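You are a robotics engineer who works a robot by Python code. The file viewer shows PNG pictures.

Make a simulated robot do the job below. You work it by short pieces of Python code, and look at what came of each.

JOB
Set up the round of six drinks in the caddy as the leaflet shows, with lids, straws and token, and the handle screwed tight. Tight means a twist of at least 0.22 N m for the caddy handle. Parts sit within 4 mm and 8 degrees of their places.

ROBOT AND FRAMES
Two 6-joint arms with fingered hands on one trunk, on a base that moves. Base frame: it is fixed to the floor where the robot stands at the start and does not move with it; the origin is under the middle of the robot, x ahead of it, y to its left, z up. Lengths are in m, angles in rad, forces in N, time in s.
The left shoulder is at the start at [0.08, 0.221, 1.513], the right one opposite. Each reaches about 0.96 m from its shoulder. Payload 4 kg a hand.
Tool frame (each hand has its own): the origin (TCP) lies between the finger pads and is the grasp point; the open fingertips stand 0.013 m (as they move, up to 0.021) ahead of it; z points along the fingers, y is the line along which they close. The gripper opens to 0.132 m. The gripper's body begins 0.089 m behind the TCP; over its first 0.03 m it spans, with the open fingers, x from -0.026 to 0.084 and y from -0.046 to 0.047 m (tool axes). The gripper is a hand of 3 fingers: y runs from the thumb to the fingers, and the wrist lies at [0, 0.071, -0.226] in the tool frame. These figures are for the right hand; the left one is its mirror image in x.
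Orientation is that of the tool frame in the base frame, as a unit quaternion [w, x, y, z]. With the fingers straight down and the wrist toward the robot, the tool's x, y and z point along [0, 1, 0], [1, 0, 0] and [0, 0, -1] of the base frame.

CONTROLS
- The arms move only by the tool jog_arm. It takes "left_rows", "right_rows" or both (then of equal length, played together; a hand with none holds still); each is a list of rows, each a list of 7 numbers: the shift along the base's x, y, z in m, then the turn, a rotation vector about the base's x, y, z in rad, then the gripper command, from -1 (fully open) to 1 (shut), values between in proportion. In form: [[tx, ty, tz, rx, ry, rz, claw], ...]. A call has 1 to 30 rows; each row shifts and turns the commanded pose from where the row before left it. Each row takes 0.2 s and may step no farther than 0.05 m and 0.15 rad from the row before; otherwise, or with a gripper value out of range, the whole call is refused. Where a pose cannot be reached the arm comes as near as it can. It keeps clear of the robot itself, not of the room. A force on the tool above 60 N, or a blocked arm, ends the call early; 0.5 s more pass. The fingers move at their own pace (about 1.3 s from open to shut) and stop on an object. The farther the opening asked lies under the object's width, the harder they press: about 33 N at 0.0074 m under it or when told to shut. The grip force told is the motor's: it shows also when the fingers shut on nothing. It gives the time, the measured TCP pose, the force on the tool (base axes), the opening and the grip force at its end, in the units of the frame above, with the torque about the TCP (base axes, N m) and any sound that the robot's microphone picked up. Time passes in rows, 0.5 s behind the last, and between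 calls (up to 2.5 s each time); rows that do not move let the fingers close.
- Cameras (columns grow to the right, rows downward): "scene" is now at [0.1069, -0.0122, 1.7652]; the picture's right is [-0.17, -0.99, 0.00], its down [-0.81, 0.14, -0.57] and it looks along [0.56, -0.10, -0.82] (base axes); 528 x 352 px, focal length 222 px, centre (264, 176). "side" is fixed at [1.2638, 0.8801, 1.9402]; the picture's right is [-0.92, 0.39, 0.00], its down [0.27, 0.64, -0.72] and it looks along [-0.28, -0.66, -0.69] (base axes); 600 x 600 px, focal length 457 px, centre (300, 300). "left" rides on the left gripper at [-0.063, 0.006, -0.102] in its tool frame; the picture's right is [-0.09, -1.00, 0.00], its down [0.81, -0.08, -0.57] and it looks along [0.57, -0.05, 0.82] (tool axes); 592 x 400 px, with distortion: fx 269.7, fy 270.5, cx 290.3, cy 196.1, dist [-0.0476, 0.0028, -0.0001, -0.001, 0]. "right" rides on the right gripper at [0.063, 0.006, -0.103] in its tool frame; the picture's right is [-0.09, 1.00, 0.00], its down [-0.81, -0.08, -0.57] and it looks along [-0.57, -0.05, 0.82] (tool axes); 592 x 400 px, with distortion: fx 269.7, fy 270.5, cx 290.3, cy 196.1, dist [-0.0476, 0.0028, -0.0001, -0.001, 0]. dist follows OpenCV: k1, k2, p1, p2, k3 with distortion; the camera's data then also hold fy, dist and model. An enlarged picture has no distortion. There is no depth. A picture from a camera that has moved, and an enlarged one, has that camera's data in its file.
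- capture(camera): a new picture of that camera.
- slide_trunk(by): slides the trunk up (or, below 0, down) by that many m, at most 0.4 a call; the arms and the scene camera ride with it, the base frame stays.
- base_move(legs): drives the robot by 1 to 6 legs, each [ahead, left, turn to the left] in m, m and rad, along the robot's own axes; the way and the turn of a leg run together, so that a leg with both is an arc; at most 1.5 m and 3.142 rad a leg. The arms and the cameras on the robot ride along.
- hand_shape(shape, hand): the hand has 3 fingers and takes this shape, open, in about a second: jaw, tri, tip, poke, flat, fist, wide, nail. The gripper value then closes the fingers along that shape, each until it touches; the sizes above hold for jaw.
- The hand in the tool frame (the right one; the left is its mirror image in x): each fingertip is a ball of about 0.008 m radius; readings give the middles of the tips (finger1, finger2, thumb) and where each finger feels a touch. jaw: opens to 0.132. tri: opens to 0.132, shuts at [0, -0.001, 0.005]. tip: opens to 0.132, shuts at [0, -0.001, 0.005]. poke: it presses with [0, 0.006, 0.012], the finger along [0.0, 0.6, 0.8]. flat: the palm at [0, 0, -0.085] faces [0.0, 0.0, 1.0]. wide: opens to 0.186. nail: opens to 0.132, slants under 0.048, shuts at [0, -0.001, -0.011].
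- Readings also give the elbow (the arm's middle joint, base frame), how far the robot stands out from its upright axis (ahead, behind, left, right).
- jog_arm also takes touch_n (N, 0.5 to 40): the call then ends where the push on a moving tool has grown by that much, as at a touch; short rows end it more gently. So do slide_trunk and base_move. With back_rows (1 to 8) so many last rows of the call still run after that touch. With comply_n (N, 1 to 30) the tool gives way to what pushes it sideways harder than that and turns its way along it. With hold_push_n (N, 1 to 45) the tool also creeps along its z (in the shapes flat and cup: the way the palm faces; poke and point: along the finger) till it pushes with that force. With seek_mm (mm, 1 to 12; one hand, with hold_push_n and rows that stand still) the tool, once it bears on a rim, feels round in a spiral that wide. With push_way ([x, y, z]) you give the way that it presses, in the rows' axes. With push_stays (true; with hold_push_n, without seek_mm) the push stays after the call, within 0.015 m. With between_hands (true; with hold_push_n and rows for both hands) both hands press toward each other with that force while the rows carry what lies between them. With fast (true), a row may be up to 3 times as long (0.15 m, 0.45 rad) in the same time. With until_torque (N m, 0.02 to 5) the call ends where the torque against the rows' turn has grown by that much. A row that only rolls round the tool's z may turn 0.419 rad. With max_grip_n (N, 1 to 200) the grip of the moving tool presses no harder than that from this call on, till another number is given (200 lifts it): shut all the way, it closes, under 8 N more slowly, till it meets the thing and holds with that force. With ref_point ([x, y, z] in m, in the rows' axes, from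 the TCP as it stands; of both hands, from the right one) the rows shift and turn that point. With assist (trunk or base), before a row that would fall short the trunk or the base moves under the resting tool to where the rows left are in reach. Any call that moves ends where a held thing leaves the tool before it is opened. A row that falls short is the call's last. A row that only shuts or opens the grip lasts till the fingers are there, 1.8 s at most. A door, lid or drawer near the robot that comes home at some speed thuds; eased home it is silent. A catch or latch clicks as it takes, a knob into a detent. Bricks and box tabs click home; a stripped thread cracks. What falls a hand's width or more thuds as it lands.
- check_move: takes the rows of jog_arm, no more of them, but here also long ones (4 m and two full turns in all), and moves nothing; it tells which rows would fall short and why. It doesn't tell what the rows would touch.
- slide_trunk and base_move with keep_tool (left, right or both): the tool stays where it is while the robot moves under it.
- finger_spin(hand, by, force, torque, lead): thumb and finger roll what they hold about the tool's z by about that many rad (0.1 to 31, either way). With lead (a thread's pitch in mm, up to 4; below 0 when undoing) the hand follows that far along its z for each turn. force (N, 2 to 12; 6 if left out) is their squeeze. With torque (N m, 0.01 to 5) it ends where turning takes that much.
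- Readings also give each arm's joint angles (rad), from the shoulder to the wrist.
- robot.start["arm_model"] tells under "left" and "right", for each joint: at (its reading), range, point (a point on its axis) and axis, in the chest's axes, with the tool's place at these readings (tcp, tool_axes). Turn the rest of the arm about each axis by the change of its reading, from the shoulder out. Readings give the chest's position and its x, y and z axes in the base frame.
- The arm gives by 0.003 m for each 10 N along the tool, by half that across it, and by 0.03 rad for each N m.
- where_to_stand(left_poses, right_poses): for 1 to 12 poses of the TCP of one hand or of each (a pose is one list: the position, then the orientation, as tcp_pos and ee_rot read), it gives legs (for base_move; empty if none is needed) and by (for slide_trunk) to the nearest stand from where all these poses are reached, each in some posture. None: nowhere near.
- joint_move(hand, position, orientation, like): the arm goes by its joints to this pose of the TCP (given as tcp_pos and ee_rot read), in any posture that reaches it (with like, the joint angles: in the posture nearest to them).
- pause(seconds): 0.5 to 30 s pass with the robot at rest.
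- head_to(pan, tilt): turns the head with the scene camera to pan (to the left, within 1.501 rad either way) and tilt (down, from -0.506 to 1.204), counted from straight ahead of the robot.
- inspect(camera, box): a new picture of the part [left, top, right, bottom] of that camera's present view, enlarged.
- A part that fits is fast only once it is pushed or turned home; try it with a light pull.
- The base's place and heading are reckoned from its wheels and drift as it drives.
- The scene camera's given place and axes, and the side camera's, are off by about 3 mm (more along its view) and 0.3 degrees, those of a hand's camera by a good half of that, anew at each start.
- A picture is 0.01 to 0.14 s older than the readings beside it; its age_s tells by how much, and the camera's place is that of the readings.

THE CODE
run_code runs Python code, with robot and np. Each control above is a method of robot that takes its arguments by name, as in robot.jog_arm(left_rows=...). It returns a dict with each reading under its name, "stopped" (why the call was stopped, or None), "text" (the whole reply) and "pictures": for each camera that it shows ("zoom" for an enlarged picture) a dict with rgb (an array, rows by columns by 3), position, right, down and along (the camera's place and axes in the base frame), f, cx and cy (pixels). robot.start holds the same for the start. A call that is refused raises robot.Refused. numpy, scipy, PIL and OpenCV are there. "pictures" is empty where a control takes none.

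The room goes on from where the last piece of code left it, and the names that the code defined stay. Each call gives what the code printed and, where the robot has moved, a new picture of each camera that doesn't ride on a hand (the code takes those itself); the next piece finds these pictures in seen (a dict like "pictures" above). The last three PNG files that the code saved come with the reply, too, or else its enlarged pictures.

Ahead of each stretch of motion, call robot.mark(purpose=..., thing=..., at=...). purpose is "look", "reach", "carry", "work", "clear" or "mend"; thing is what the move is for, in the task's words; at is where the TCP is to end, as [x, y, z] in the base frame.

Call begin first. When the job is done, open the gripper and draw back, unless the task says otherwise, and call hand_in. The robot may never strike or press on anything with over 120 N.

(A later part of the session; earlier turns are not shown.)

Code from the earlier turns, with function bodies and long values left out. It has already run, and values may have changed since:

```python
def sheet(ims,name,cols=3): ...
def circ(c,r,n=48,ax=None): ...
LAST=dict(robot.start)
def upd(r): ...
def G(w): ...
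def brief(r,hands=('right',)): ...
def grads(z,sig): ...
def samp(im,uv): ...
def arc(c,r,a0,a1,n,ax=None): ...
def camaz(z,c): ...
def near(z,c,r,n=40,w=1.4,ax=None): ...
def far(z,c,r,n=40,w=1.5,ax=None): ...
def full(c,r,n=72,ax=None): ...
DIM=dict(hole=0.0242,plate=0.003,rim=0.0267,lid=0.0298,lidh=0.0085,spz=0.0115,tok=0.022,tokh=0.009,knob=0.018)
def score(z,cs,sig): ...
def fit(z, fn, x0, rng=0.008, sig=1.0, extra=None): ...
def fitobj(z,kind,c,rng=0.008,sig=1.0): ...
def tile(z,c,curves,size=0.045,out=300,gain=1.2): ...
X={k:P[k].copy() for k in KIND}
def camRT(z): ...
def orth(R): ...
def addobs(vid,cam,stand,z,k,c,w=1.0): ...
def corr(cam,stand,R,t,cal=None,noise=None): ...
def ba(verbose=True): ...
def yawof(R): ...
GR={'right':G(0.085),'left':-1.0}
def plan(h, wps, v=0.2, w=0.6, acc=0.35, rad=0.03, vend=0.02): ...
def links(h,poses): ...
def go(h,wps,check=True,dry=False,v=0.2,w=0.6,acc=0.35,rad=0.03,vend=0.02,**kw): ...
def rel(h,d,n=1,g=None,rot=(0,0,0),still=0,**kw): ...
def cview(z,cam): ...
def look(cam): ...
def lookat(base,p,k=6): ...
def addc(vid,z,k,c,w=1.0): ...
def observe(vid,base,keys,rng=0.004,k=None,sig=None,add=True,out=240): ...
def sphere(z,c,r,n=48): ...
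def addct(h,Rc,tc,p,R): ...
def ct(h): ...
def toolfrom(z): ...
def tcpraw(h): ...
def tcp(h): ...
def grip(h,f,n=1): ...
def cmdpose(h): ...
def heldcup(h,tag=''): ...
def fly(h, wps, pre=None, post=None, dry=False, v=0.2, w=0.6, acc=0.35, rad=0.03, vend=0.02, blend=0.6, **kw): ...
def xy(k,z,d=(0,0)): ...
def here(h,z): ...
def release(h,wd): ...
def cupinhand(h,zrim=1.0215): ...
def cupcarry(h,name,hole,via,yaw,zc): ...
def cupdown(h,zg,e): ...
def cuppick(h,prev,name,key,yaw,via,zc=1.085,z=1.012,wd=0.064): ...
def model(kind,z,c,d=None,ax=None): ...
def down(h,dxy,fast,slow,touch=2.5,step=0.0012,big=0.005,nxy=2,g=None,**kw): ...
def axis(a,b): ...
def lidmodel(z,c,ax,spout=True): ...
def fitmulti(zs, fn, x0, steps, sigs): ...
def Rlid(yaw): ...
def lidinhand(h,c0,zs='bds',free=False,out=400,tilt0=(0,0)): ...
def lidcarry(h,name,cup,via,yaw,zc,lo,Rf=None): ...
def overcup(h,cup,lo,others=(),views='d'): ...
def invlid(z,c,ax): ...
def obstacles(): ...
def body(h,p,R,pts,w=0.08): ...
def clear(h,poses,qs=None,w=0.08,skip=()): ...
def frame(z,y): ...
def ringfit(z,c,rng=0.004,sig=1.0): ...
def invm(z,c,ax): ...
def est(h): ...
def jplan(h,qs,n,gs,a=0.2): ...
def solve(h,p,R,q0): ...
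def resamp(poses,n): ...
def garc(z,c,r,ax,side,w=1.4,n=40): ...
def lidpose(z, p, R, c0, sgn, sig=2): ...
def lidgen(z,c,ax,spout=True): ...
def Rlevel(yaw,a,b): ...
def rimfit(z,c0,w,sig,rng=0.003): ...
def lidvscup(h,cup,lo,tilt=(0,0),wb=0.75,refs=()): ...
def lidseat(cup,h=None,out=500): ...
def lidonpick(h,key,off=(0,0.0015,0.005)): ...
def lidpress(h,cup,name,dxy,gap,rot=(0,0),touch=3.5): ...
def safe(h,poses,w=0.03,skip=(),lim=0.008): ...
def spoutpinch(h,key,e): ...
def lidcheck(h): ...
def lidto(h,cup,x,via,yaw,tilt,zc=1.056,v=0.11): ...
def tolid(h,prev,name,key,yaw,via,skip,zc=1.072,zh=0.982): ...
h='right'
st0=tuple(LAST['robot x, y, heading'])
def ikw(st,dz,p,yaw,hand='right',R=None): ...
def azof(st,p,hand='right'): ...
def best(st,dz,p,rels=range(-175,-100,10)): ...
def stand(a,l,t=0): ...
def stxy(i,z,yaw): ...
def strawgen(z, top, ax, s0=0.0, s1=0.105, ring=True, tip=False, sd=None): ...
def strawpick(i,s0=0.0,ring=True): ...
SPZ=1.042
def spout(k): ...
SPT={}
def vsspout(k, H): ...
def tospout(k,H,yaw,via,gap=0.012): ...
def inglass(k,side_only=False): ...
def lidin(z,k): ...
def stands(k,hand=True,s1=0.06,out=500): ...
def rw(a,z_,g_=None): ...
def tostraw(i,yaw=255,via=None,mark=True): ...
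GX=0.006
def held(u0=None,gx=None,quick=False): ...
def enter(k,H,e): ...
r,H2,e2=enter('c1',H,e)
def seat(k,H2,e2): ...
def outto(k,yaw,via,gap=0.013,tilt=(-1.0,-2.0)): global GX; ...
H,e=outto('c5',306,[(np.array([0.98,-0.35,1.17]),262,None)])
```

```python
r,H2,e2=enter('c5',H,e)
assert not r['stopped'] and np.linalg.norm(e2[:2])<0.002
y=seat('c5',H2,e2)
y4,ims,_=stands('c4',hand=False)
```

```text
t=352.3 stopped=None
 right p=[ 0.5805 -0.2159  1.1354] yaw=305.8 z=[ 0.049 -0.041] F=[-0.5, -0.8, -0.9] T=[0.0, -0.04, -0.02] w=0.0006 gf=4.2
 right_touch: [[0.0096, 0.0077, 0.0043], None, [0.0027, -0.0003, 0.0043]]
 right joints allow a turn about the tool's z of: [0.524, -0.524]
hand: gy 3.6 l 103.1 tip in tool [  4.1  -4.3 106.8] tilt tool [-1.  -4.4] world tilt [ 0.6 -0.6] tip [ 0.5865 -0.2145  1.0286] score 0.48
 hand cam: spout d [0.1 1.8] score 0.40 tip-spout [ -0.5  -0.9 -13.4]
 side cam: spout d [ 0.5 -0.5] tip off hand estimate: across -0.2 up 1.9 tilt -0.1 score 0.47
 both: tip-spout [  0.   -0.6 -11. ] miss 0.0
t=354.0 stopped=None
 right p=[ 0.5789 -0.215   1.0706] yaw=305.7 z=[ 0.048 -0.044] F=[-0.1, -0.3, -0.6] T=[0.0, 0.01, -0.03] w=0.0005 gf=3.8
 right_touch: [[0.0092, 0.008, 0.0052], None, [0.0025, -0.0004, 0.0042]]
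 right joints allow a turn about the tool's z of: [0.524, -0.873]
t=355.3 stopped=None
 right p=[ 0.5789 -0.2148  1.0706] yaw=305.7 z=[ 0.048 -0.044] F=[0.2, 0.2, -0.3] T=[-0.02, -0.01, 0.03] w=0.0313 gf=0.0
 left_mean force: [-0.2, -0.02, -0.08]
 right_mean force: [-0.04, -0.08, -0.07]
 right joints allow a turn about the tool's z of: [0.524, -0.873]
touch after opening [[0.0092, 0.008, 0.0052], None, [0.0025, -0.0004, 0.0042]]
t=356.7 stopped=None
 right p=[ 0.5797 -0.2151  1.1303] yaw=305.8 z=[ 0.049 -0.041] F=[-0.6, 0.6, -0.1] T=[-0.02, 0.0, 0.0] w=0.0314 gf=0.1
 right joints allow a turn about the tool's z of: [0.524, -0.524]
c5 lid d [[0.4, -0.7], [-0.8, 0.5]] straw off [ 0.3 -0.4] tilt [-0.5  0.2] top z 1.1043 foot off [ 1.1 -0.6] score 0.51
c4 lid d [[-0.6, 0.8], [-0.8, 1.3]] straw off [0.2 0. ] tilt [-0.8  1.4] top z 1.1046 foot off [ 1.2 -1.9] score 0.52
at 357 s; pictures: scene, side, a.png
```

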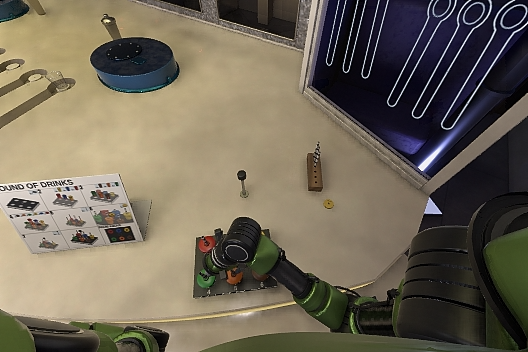

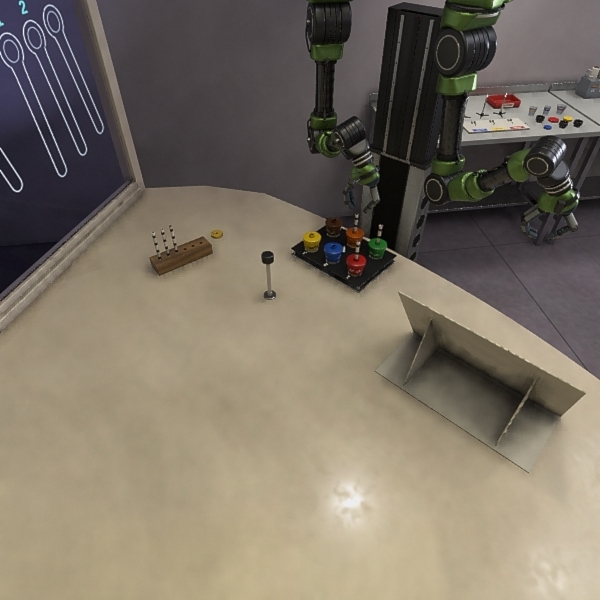

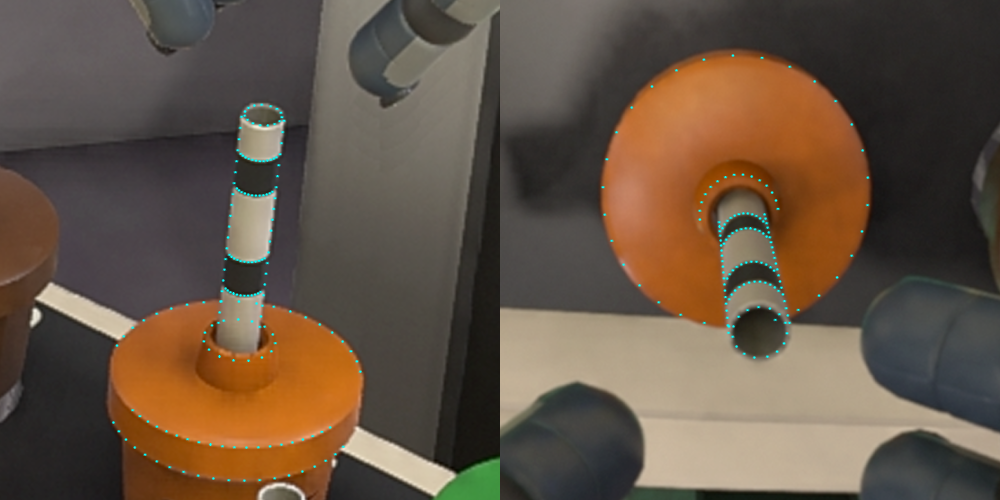

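```python
e=tostraw(3,253)
assert abs(e@tcp(h)[1][:2,0])<0.002 and np.linalg.norm(e)<0.003
r=grip(h,4)
H,e=outto('c2',283,[(np.array([1.0,-0.34,1.17]),260,None)],tilt=(-1.0,-2.8),gap=0.012)
```

```text
rows 17 ikerr 0.0000 q3 1.19 2.3 q5 -1.8 q6 2.45 low elbow [ 0.5529 -0.5512  1.2057]
t=361.4 stopped=None
 right p=[ 1.1582 -0.39    1.1218] yaw=253.1 z=[0.002 0.001] F=[-0.7, 0.6, 0.9] T=[0.0, -0.01, 0.03] w=0.0314 gf=0.1
 right joints allow a turn about the tool's z of: [0.873, -1.571]
 miss(mm) [ 1.9 -0.  -0.2] meas-cmd [ 0.8 -0.8 -0.4]
straw 3 top [ 1.1606 -0.3907] tilt [-0.3  0.2] in tool [ 2.6  0.1 62.9] move [-3.3  0.7] score 0.40
t=362.7 stopped=None
 right p=[ 1.1544 -0.388   1.0654] yaw=253.1 z=[0.003 0.001] F=[-0.1, -0.2, -0.3] T=[0.0, 0.01, -0.03] w=0.0314 gf=0.0
 right joints allow a turn about the tool's z of: [0.873, -1.047]
straw 3 top [ 1.1574 -0.3885] tilt [-2.5  0.8] in tool [ 4.8 -0.3  6.4] move [-1.2  0.4] score 0.34
t=364.6 stopped=None
 right p=[ 1.1544 -0.3879  1.0653] yaw=253.1 z=[0.003 0.001] F=[0.7, -0.1, 0.0] T=[0.01, 0.02, -0.01] w=0.0036 gf=3.7
 left_mean force: [0.05, -0.18, 0.12]
 right_mean force: [-0.07, -0.06, 0.05]
 right_touch: [[0.0088, 0.004, 0.0064], None, [0.0035, -0.0048, 0.0025]]
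 right joints allow a turn about the tool's z of: [0.873, -1.047]
[[0.0119, 0.0085, 0.0059], [-0.0118, 0.0065, 0.0035], [0.0002, -0.0112, 0.0034]]
rows 19 ikerr 0.0001 q3 1.1 2.18 q5 -1.77 q6 2.64 low elbow [ 0.5796 -0.4962  1.2101]
t=369.5 stopped=None
 right p=[ 0.6827 -0.169   1.161 ] yaw=282.8 z=[ 0.025 -0.048] F=[-0.7, 0.4, -0.6] T=[0.0, 0.0, -0.01] w=0.0037 gf=4.7
 right_touch: [[0.0079, 0.0028, 0.0048], None, [0.0027, -0.0046, 0.0036]]
 right joints allow a turn about the tool's z of: [0.349, -0.698]
 miss(mm) [-2.2 -0.3 -0.4] meas-cmd [-2.3 -0.3 -0.5]
[[0.0122, 0.0093, 0.0048], [-0.0118, 0.0065, 0.0035], [0.0002, -0.0112, 0.0034]]
hand: gy -0.8 l 103.8 tip in tool [  3.3  -6.  107.7] tilt tool [-1.5 -2.9] world tilt [0.7 0.3] tip [ 0.6873 -0.1677  1.0532] score 0.47
 hand cam: spout d [-1.5  1. ] score 0.41 tip-spout [-2.  -2.  11.2]
 side cam: spout d [ 0.3 -0.2] tip off hand estimate: across -0.5 up 2.3 tilt -0.4 score 0.55
 both: tip-spout [-1.4 -1.8 13.8] miss 0.1
at 370 s; pictures: scene, side, a.png
```

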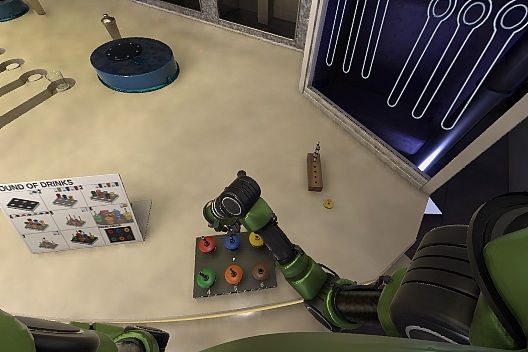

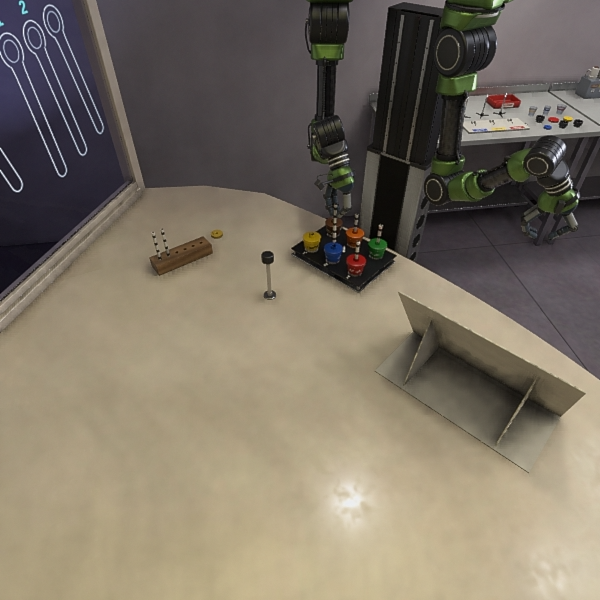

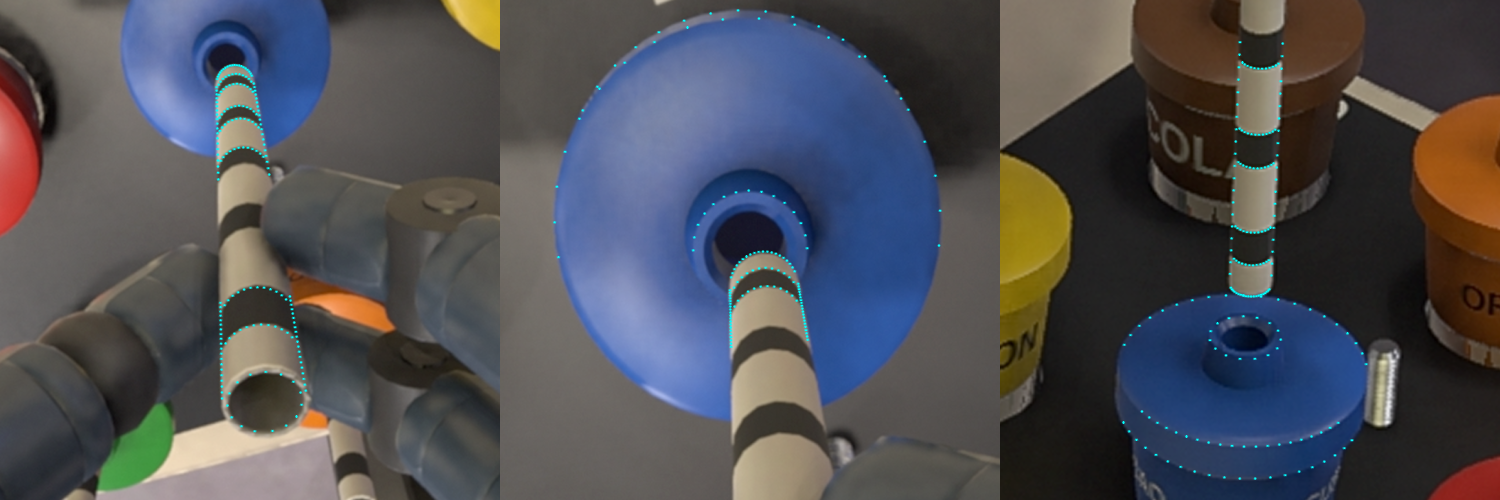

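```python
r,H2,e2=enter('c2',H,e)
assert not r['stopped'] and np.linalg.norm(e2[:2])<0.002
y=seat('c2',H2,e2)
y4,ims,_=stands('c1',hand=False)
# reach test for spout 6
for yw in (298,303,308):
    Rt=Rlevel(yw,-1,-2.8);tg=SPT['c6']+[0,0,0.010]-Rt@np.array([0.004,-0.004,0.107])
    q,e_,m=ikw(st0,LAST['chest position'][2]-1.5123,tg,yw,R=Rt);print(yw,np.round(tg,3),np.round(q,2),round(m,3))
```

```text
t=372.0 stopped=None
 right p=[ 0.684  -0.1684  1.1367] yaw=282.8 z=[ 0.037 -0.046] F=[-0.2, 0.3, 0.0] T=[-0.02, -0.03, 0.0] w=0.0037 gf=3.7
 right_touch: [[0.0083, 0.0044, 0.005], None, [0.0027, -0.0051, 0.0042]]
 right joints allow a turn about the tool's z of: [0.349, -0.698]
hand: gy -0.8 l 104.0 tip in tool [  4.1  -7.  107.8] tilt tool [-1.1 -3.5] world tilt [-0.3 -0.5] tip [ 0.6903 -0.1656  1.0288] score 0.47
 hand cam: spout d [-0.5  1.4] score 0.36 tip-spout [  0.1  -0.3 -13.2]
 side cam: spout d [ 0.4 -0.2] tip off hand estimate: across -0.1 up 0.9 tilt -0.2 score 0.45
 both: tip-spout [  0.3  -0.3 -12.1] miss 0.1
t=374.0 stopped=None
 right p=[ 0.6839 -0.1675  1.072 ] yaw=282.9 z=[ 0.043 -0.035] F=[-0.9, 1.3, 0.5] T=[0.01, -0.02, 0.0] w=0.0026 gf=4.4
 right_touch: [[0.0079, 0.0027, 0.0047], None, [0.0025, -0.0042, 0.0043]]
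 right joints allow a turn about the tool's z of: [0.349, -1.047]
t=375.4 stopped=None
 right p=[ 0.6839 -0.1676  1.0721] yaw=282.9 z=[ 0.043 -0.035] F=[0.1, 0.0, -0.2] T=[0.0, 0.01, -0.02] w=0.0298 gf=0.0
 left_mean force: [0.19, -0.09, 0.13]
 right_mean force: [-0.13, 0.09, -0.05]
 right joints allow a turn about the tool's z of: [0.349, -1.047]
touch after opening [[0.0079, 0.0027, 0.0047], None, [0.0025, -0.0042, 0.0043]]
t=376.7 stopped=None
 right p=[ 0.6841 -0.1672  1.1297] yaw=282.7 z=[ 0.043 -0.036] F=[1.0, -0.5, 0.0] T=[0.0, 0.0, 0.02] w=0.0297 gf=0.1
 right joints allow a turn about the tool's z of: [0.349, -0.873]
c2 lid d [[0.3, -0.5], [-1.2, 1.1]] straw off [ 0.3 -0.1] tilt [-0.1 -0.2] top z 1.1045 foot off [0.4 0.1] score 0.50
c1 lid d [[0.3, -0.4], [-0.1, 0.2]] straw off [-0.  -0.1] tilt [0.2 0.2] top z 1.1041 foot off [-0.3 -0.3] score 0.52
298 [ 0.62  -0.302  1.159] [-0.65 -0.33  0.    2.53  0.5  -1.74  2.42] 0.033
303 [ 0.621 -0.303  1.159] [-0.64 -0.32  0.    2.52  0.55 -1.78  2.35] 0.042
308 [ 0.621 -0.303  1.159] [-0.62 -0.3   0.    2.51  0.59 -1.83  2.28] 0.051
at 377 s; pictures: scene, side, a.png
```

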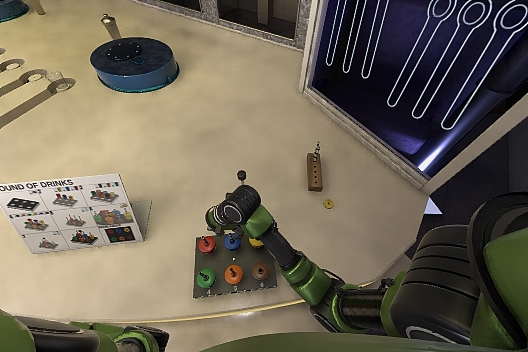

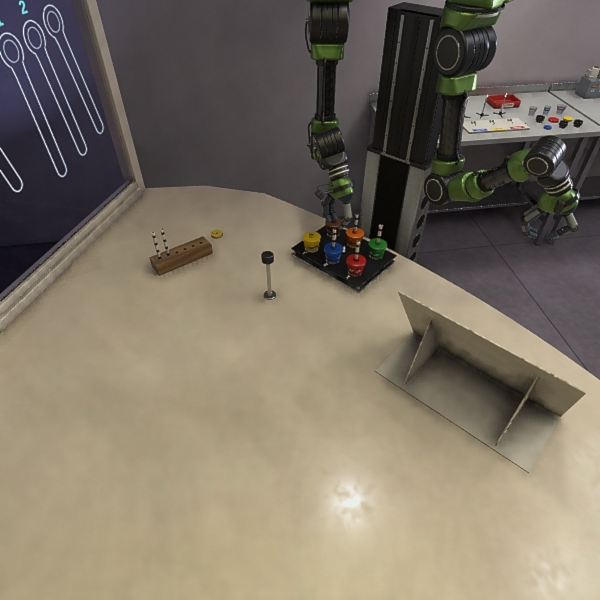

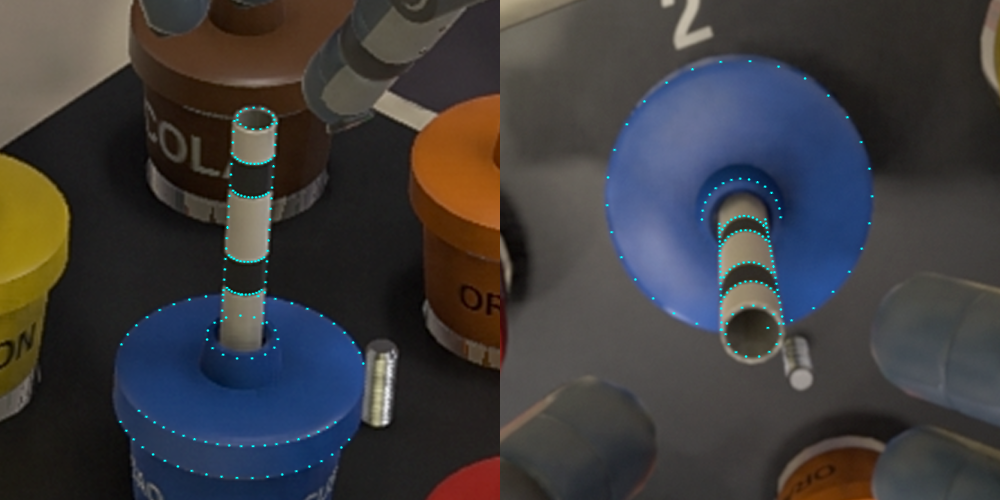

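```python
def tostraw(i,yaw=255,via=None,zg=1.064):
    robot.mark(purpose='reach',thing='straw',at=[float(a) for a in stxy(i,zg,yaw)])
    wp=(via or [(np.array([0.85,-0.30,1.145]),278,G(0.03))])+[(stxy(i,1.138,yaw)-[0.03,0,0],yaw,G(0.03)),(stxy(i,1.122,yaw),yaw,G(0.03))]
    fly(h,wp,v=0.25,rad=0.06)
    e,t=strawpick(i)
    assert np.linalg.norm(e)<0.006
    g=GR[h];dz=zg-est(h)[0][2]
    rows=[[float(e[0])*f,float(e[1])*f,dz*k,0,0,0,g] for f,k in [(0.7,0.15),(0.3,0.3),(0,0.3),(0,0.18),(0,0.07)]]
    print(robot.check_move(right_rows=rows)['text'].split('\n')[0])
    r=upd(robot.jog_arm(right_rows=rows));brief(r)
    e,t2=strawpick(i,0.05,False);sheet([t,t2],'a.png');return e
def outto(k,yaw,via,gap=0.013,tilt=(-1.0,-2.0),l=0.1035,dry=False,zl=1.15):
    global GX
    tc=LAST['right_touch'];assert tc[0] and tc[2] and not tc[1]
    GX=float(np.clip(((tc[0][0]+tc[2][0])/2+0.006)/2,0.004,0.008));gy=(tc[0][1]+tc[2][1])/2-0.0005
    a,b=np.radians(tilt);Rt=Rlevel(yaw,*tilt);tl=np.array([GX,gy,0.004])+axis(a,b)*l;tgt=SPT[k]+[0,0,gap]-Rt@tl
    robot.mark(purpose='carry',thing='straw',at=[float(a_) for a_ in tgt-[0,0,0.09]])
    p=tcp(h)[0];u=np.r_[(via[-1][0]-tgt)[:2],0];u/=np.linalg.norm(u)
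    wp=[(np.r_[p[:2],zl],None,None)]+via+[(tgt+u*0.035+[0,0,0.003],Rt,None),(tgt,Rt,None)]
    fly(h,wp,v=0.22,acc=0.25,rad=0.025,dry=dry)
    if dry: return
    H=held([gy,l,a,b]);return H,vsspout(k,H)
e=tostraw(2,250,zg=1.058)
assert abs(e@tcp(h)[1][:2,0])<0.002 and np.linalg.norm(e)<0.003
r=grip(h,4)
via6=[(np.array([1.0,-0.34,1.16]),258,None),(np.array([0.78,-0.29,1.16]),282,None)]
outto('c6',305,via6,tilt=(-1.0,-2.8),gap=0.011,l=0.0975,dry=True,zl=1.144)
```

```text
rows 16 ikerr 0.0000 q3 1.03 2.17 q5 -1.79 q6 2.58 low elbow [ 0.5695 -0.5264  1.2071]
t=381.1 stopped=None
 right p=[ 1.1872 -0.3812  1.1218] yaw=250.0 z=[-0.006 -0.006] F=[1.0, -0.4, -0.6] T=[0.02, 0.0, -0.03] w=0.0297 gf=0.0
 right joints allow a turn about the tool's z of: [0.698, -0.873]
 miss(mm) [ 1.9  0.7 -0.2] meas-cmd [ 0.6  0.2 -0.8]
straw 2 top [ 1.1901 -0.3827] tilt [-0.2  0.3] in tool [ 3.7  0.  62.8] move [-2.7  0.1] score 0.42
every row is in reach
t=382.5 stopped=None
 right p=[ 1.1823 -0.3804  1.0582] yaw=250.0 z=[-0.007 -0.005] F=[-0.5, 0.1, -0.1] T=[-0.01, 0.02, 0.01] w=0.0297 gf=0.0
 right joints allow a turn about the tool's z of: [0.873, -0.524]
straw 2 top [ 1.1859 -0.3806] tilt [-2.5  1.3] in tool [ 5.3 -0.8 -0.9] move [-0.4  0.7] score 0.33
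t=384.2 stopped=None
 right p=[ 1.1822 -0.3805  1.0579] yaw=250.0 z=[-0.007 -0.005] F=[0.7, 0.1, -0.1] T=[-0.02, -0.02, -0.01] w=0.0036 gf=4.1
 left_mean force: [-0.02, 0.1, 0.06]
 right_mean force: [-0.08, 0.13, -0.02]
 right_touch: [[0.0084, 0.0054, 0.0045], None, [0.0037, -0.0033, 0.0042]]
 right joints allow a turn about the tool's z of: [0.873, -0.524]
[[0.0122, 0.0104, 0.0047], [-0.0119, 0.0066, 0.0035], [-0.0006, -0.0094, 0.003]]
rows 21 ikerr 0.0001 q3 0.91 2.51 q5 -1.87 q6 2.32 low elbow [ 0.5543 -0.5524  1.206 ]
at 384 s; pictures: scene, side, a.png
```

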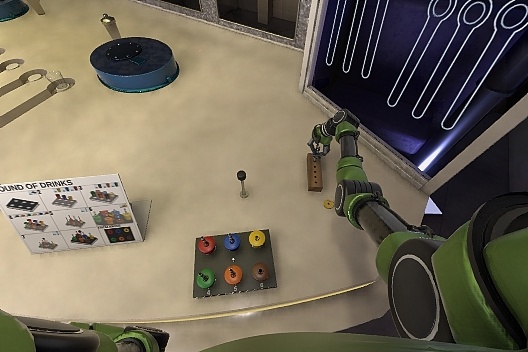

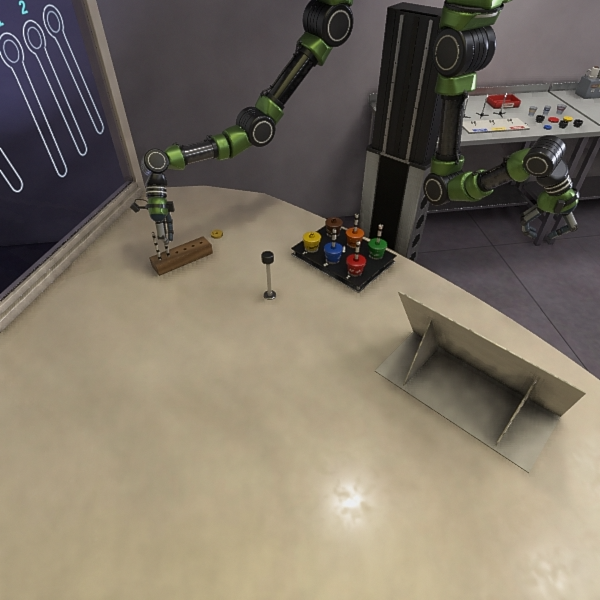

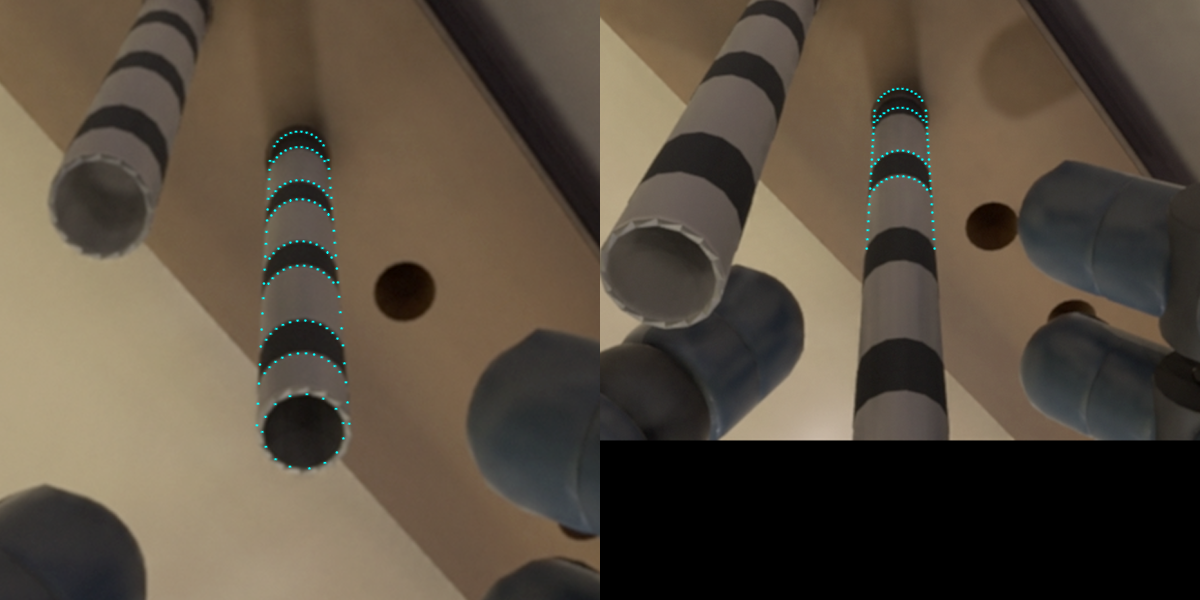

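```python
H,e=outto('c6',305,via6,tilt=(-1.0,-2.8),gap=0.011,l=0.0975,zl=1.144);print(LAST['right_joint angles'],LAST['chest position'])
```

```text
rows 21 ikerr 0.0001 q3 0.91 2.51 q5 -1.87 q6 2.32 low elbow [ 0.5543 -0.5524  1.206 ]
t=389.3 stopped=None
 right p=[ 0.6204 -0.3043  1.1561] yaw=304.9 z=[ 0.042 -0.025] F=[0.0, -0.4, 0.6] T=[0.0, 0.01, 0.0] w=0.0013 gf=4.1
 right_touch: [[0.0082, 0.0045, 0.0052], None, [0.0042, -0.0026, 0.004]]
 right joints allow a turn about the tool's z of: [0.349, -0.349]
 miss(mm) [-0.4 -1.   1.8] meas-cmd [-1.6 -0.   1.2]
hand: gy 0.7 l 98.2 tip in tool [  6.3  -2.9 102.2] tilt tool [ 0.2 -2.1] world tilt [-1.3 -0.4] tip [ 0.6282 -0.3008  1.0541] score 0.47
 hand cam: spout d [-1.6  2.3] score 0.32 tip-spout [ 3.6 -2.7 12.1]
 side cam: spout d [0.4 0.5] tip off hand estimate: across 0.2 up 1.2 tilt -0.6 score 0.52
 both: tip-spout [ 3.7 -2.5 13.4] miss 0.3
[-0.618, -0.323, 0.0, 2.519, 0.571, -1.789, 2.306] [0.3821, -0.3921, 1.5825]
at 389 s; pictures: scene, side, a.png
```

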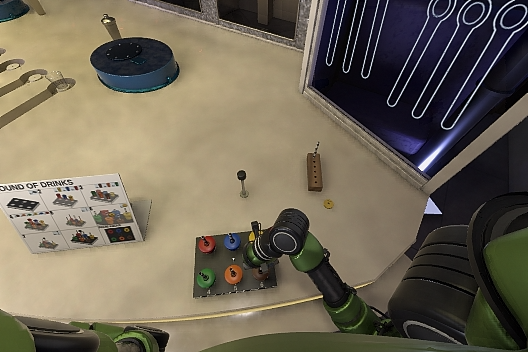

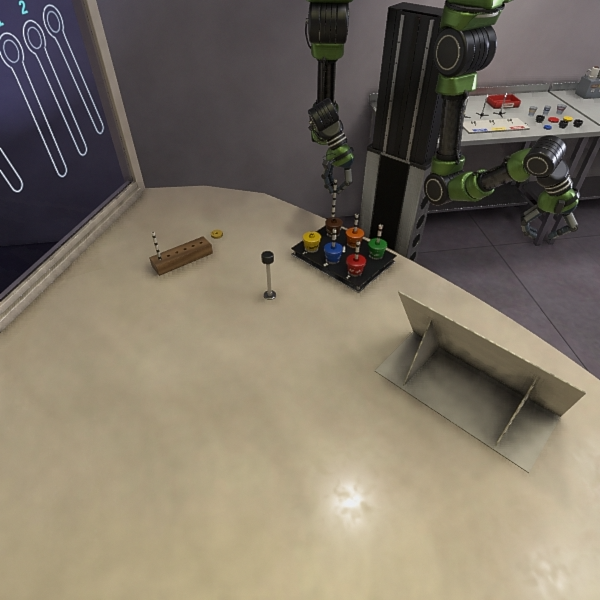

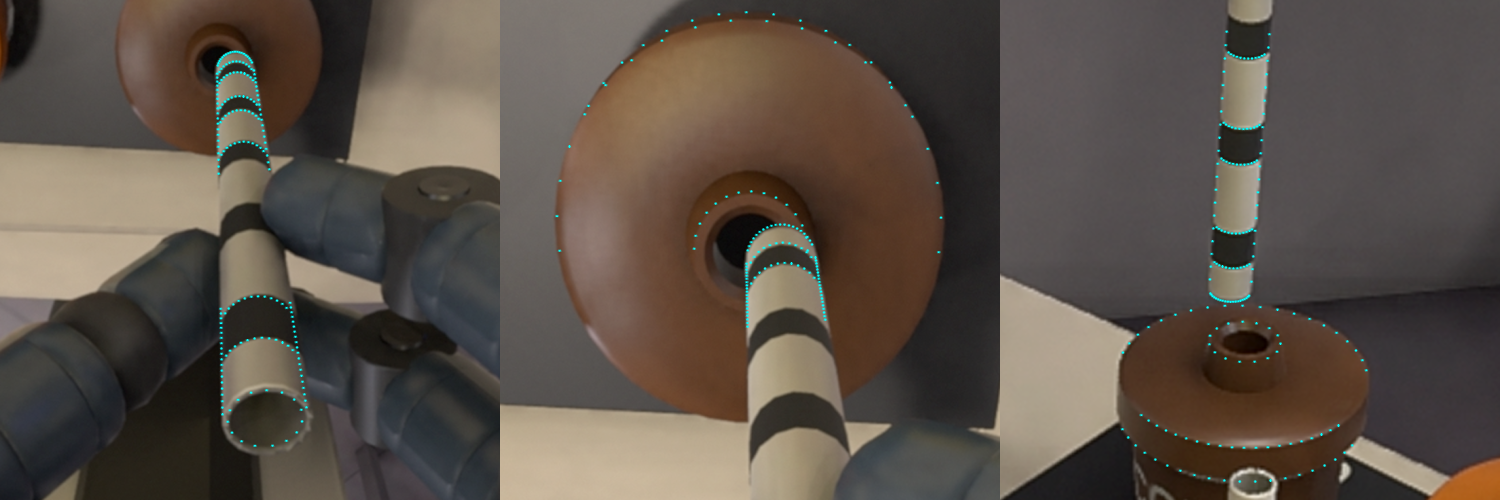

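```python
r,H2,e2=enter('c6',H,e)
assert not r['stopped'] and np.linalg.norm(e2[:2])<0.002
y=seat('c6',H2,e2)
y4,ims,_=stands('c5',hand=False)
```

```text
t=391.2 stopped=None
 right p=[ 0.6191 -0.3005  1.1319] yaw=305.0 z=[ 0.015 -0.035] F=[-0.1, -0.1, 0.6] T=[0.01, 0.03, 0.01] w=0.0013 gf=4.0
 right_touch: [[0.0081, 0.0044, 0.0051], None, [0.0037, -0.0025, 0.0039]]
 right joints allow a turn about the tool's z of: [0.698, -0.349]
hand: gy 0.6 l 98.1 tip in tool [  6.4  -3.1 102.1] tilt tool [ 0.2 -2.2] world tilt [0.2 0.1] tip [ 0.6241 -0.2978  1.0298] score 0.44
 hand cam: spout d [-1.7  1.1] score 0.27 tip-spout [ -0.4   1.4 -12.2]
 side cam: spout d [0.5 0.7] tip off hand estimate: across -0.2 up 2.0 tilt -0.5 score 0.42
 both: tip-spout [ 0.1  1.8 -9.8] miss 0.1
t=393.3 stopped=None
 right p=[ 0.6198 -0.3031  1.0646] yaw=305.0 z=[ 0.016 -0.034] F=[-0.3, 1.0, 1.3] T=[0.05, -0.04, 0.02] w=0.0013 gf=4.1
 right_touch: [[0.0084, 0.0054, 0.0053], None, [0.0041, -0.0026, 0.0043]]
 right joints allow a turn about the tool's z of: [0.698, -0.698]
t=394.6 stopped=None
 right p=[ 0.6199 -0.3032  1.0643] yaw=305.0 z=[ 0.016 -0.034] F=[0.2, 0.2, -0.8] T=[-0.02, 0.01, -0.05] w=0.0288 gf=0.1
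 left_mean force: [-0.11, -0.15, -0.05]
 right_mean force: [-0.05, 0.24, 0.58]
 right joints allow a turn about the tool's z of: [0.698, -0.698]
touch after opening [[0.0084, 0.0054, 0.0053], None, [0.0041, -0.0026, 0.0043]]
t=395.9 stopped=None
 right p=[ 0.619  -0.304   1.1291] yaw=304.9 z=[ 0.016 -0.036] F=[-0.7, 0.4, 0.9] T=[0.01, 0.02, -0.03] w=0.0289 gf=0.0
 right joints allow a turn about the tool's z of: [0.698, -0.349]
c6 lid d [[0.5, 0.4], [-0.5, 2.9]] straw off [-0.3  0.7] tilt [-0.1  0.1] top z 1.1044 foot off [-0.1  0.6] score 0.49
c5 lid d [[0.4, -0.7], [-0.1, -0.1]] straw off [1.6 0.9] tilt [-1.6 -0.8] top z 1.1048 foot off [3.7 2. ] score 0.49
at 396 s; pictures: scene, side, a.png
```

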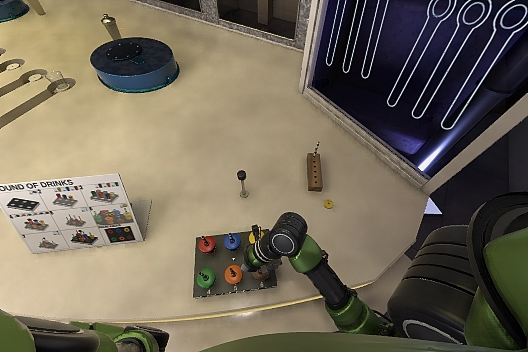

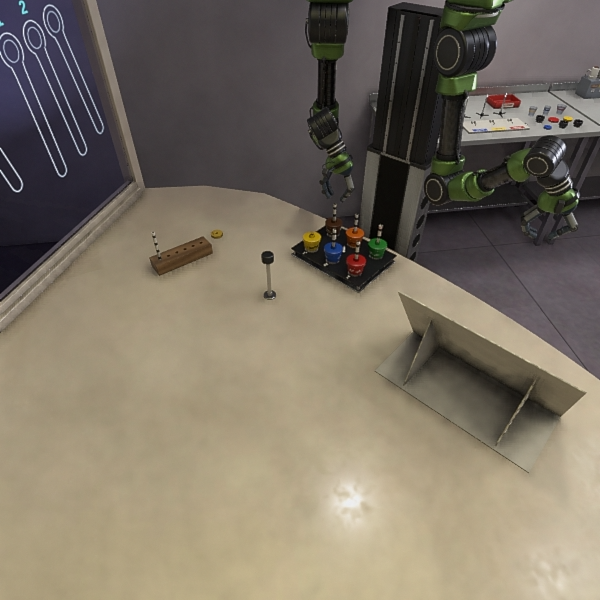

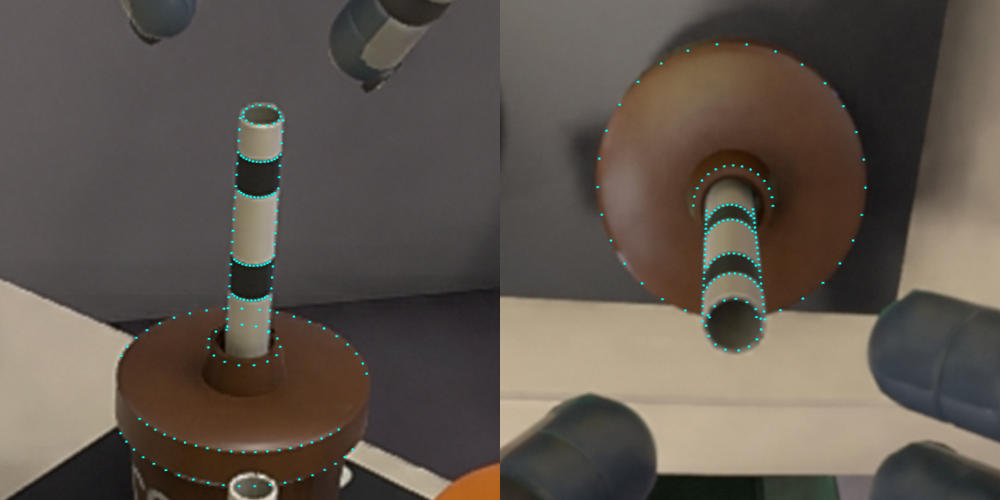

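```python
e=tostraw(1,245,via=[(np.array([0.80,-0.30,1.14]),278,G(0.03))],zg=1.064)
assert abs(e@tcp(h)[1][:2,0])<0.002 and np.linalg.norm(e)<0.003
r=grip(h,4)
H,e=outto('c3',280,[(np.array([1.03,-0.33,1.168]),255,None)],tilt=(-0.8,-2.5),gap=0.012)
```

```text
rows 17 ikerr 0.0000 q3 0.85 2.44 q5 -1.77 q6 2.27 low elbow [ 0.5486 -0.5548  1.2062]
t=400.6 stopped=None
 right p=[ 1.2176 -0.3734  1.1219] yaw=245.4 z=[ 0.005 -0.004] F=[-0.7, -0.2, 0.0] T=[0.02, 0.0, -0.03] w=0.0289 gf=0.0
 right joints allow a turn about the tool's z of: [0.698, -0.524]
 miss(mm) [ 3.2  0.2 -0.1] meas-cmd [ 1.5 -0.  -1. ]
straw 1 top [ 1.2202 -0.375 ] tilt [-0.3  0.2] in tool [ 2.9  0.4 62.9] move [-2.8  0.5] score 0.41
every row is in reach
t=401.9 stopped=None
 right p=[ 1.2128 -0.3729  1.0633] yaw=245.3 z=[ 0.004 -0.007] F=[0.4, 0.7, 0.5] T=[0.01, -0.03, 0.02] w=0.0289 gf=0.1
 right joints allow a turn about the tool's z of: [0.698, -0.349]
straw 1 top [ 1.2193 -0.375 ] tilt [-0.1  0.5] in tool [ 7.  -0.5  4.4] move [ 1.  -0.3] score 0.35
t=403.6 stopped=None
 right p=[ 1.2122 -0.3724  1.0627] yaw=245.4 z=[ 0.003 -0.005] F=[-0.5, 0.0, 0.0] T=[0.03, 0.0, 0.01] w=0.0016 gf=4.1
 left_mean force: [-0.07, -0.15, 0.0]
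 right_mean force: [0.1, -0.1, 0.05]
 right_touch: [[0.0083, 0.0052, 0.006], None, [0.0037, -0.0044, 0.0038]]
 right joints allow a turn about the tool's z of: [0.698, -0.349]
[[0.0115, 0.0102, 0.0059], [-0.0119, 0.0048, 0.0038], [-0.0002, -0.0101, 0.0043]]
rows 18 ikerr 0.0001 q3 0.72 2.32 q5 -1.78 q6 2.52 low elbow [ 0.5591 -0.5452  1.2067]
t=408.2 stopped=None
 right p=[ 0.7261 -0.2502  1.1631] yaw=279.7 z=[ 0.019 -0.037] F=[-0.2, -0.4, -0.4] T=[0.01, 0.02, -0.01] w=0.0004 gf=3.9
 right_touch: [[0.0082, 0.0042, 0.0062], None, [0.004, -0.0044, 0.0046]]
 right joints allow a turn about the tool's z of: [0.524, -0.524]
 miss(mm) [0.9 0.6 1.7] meas-cmd [0.6 0.8 0.2]
hand: gy 0.2 l 102.8 tip in tool [  4.7  -3.4 106.7] tilt tool [-0.7 -2. ] world tilt [-0.   0.2] tip [ 0.7322 -0.25    1.0564] score 0.45
 hand cam: spout d [-0.7  1.8] score 0.41 tip-spout [ 1.7 -2.  14.4]
 side cam: spout d [ 0.3 -0.4] tip off hand estimate: across -0.3 up -0.3 tilt -0.2 score 0.47
 both: tip-spout [ 1.8 -2.  14.2] miss 0.4
at 408 s; pictures: scene, side, a.png
```

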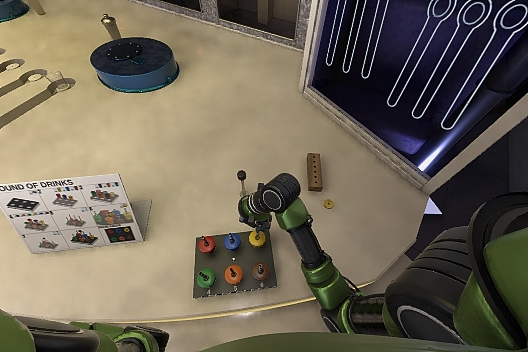

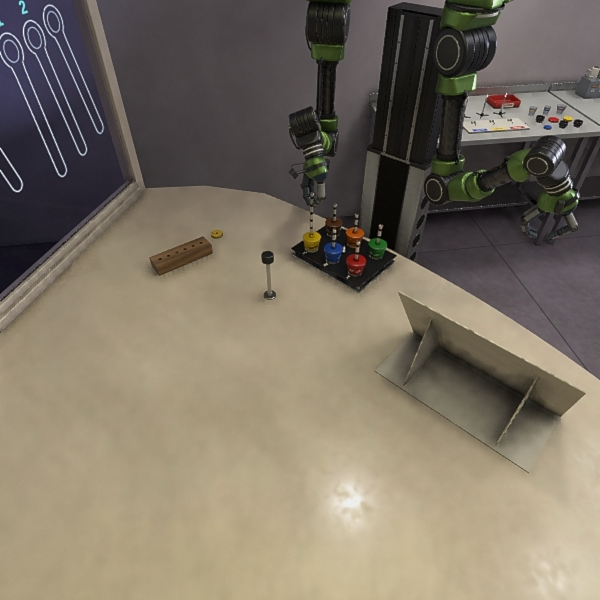

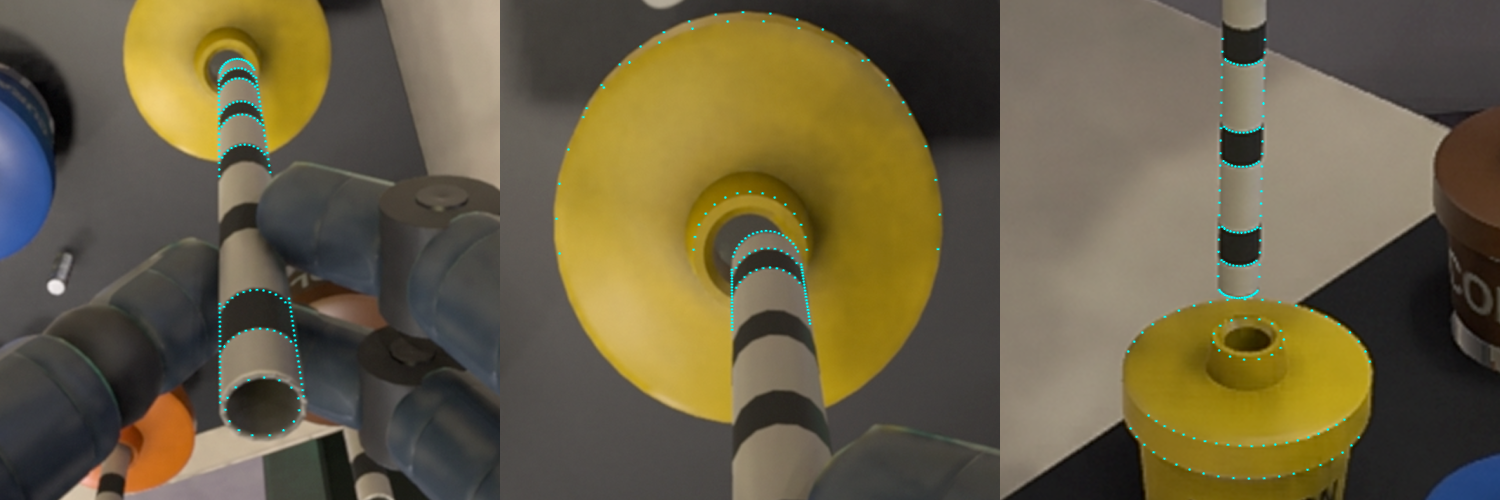

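```python
r,H2,e2=enter('c3',H,e)
assert not r['stopped'] and np.linalg.norm(e2[:2])<0.002
y=seat('c3',H2,e2)
D=look('side');S=look('scene');B=look(h)
stud=np.array([0.639,-0.190,1.007])
zd=lookat(D,X['token'],6);zs=lookat(S,X['token'],6)
sheet([tile(zd,X['token'],model('tok',zd,X['token']),size=0.035,out=600),tile(zs,X['token'],model('tok',zs,X['token']),size=0.035,out=600)],'b.png')
zd=lookat(D,stud,6);zb=lookat(B,stud,5)
sheet([tile(zd,stud,[circ(stud,0.004,16)],size=0.03,out=600),tile(zb,stud,[circ(stud,0.004,16)],size=0.03,out=600)],'c.png')
print(DIM)
```

```text
t=410.1 stopped=None
 right p=[ 0.7245 -0.2501  1.1377] yaw=279.7 z=[ 0.02  -0.036] F=[-0.6, 0.9, 0.0] T=[0.04, 0.01, -0.03] w=0.0004 gf=4.5
 right_touch: [[0.0085, 0.0038, 0.006], None, [0.0036, -0.005, 0.0052]]
 right joints allow a turn about the tool's z of: [0.524, -0.524]
hand: gy 0.3 l 102.8 tip in tool [  4.6  -3.3 106.7] tilt tool [-0.8 -2. ] world tilt [-0.   0.2] tip [ 0.7306 -0.2499  1.031 ] score 0.45
 hand cam: spout d [-0.3  0.1] score 0.40 tip-spout [ -0.3  -0.3 -11. ]
 side cam: spout d [ 0.3 -0.4] tip off hand estimate: across -0.6 up 0.4 tilt -0.1 score 0.44
 both: tip-spout [  0.1  -0.3 -10.4] miss 0.5
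t=411.7 stopped=None
 right p=[ 0.7247 -0.2485  1.07  ] yaw=279.8 z=[ 0.018 -0.037] F=[0.2, 0.4, 1.9] T=[0.01, -0.02, -0.02] w=0.0004 gf=3.4
 right_touch: [[0.0083, 0.0043, 0.0063], None, [0.0042, -0.0041, 0.0055]]
 right joints allow a turn about the tool's z of: [0.524, -0.873]
t=413.1 stopped=None
 right p=[ 0.7247 -0.2486  1.0697] yaw=279.8 z=[ 0.019 -0.037] F=[0.7, -0.7, 1.3] T=[-0.02, -0.01, 0.03] w=0.0291 gf=0.1
 left_mean force: [-0.04, 0.07, 0.0]
 right_mean force: [0.16, -0.04, 0.68]
 right joints allow a turn about the tool's z of: [0.524, -0.873]
touch after opening [[0.0083, 0.0043, 0.0063], None, [0.0042, -0.0041, 0.0055]]
t=414.5 stopped=None
 right p=[ 0.7246 -0.2518  1.1306] yaw=279.7 z=[ 0.019 -0.037] F=[-0.2, 0.3, -0.1] T=[0.03, 0.0, 0.0] w=0.0293 gf=0.1
 right joints allow a turn about the tool's z of: [0.524, -0.698]
c3 lid d [[0.3, -0.5], [-0.1, -0.4]] straw off [-0.5 -0.3] tilt [-0.4 -0. ] top z 1.1043 foot off [ 0.  -0.2] score 0.47
{'hole': 0.0243, 'plate': 0.003, 'rim': 0.027, 'lid': 0.0298, 'lidh': 0.0096, 'spz': 0.0096, 'tok': 0.022, 'tokh': 0.009, 'knob': 0.018}
at 414 s; pictures: scene, side, a.png, b.png, c.png
```

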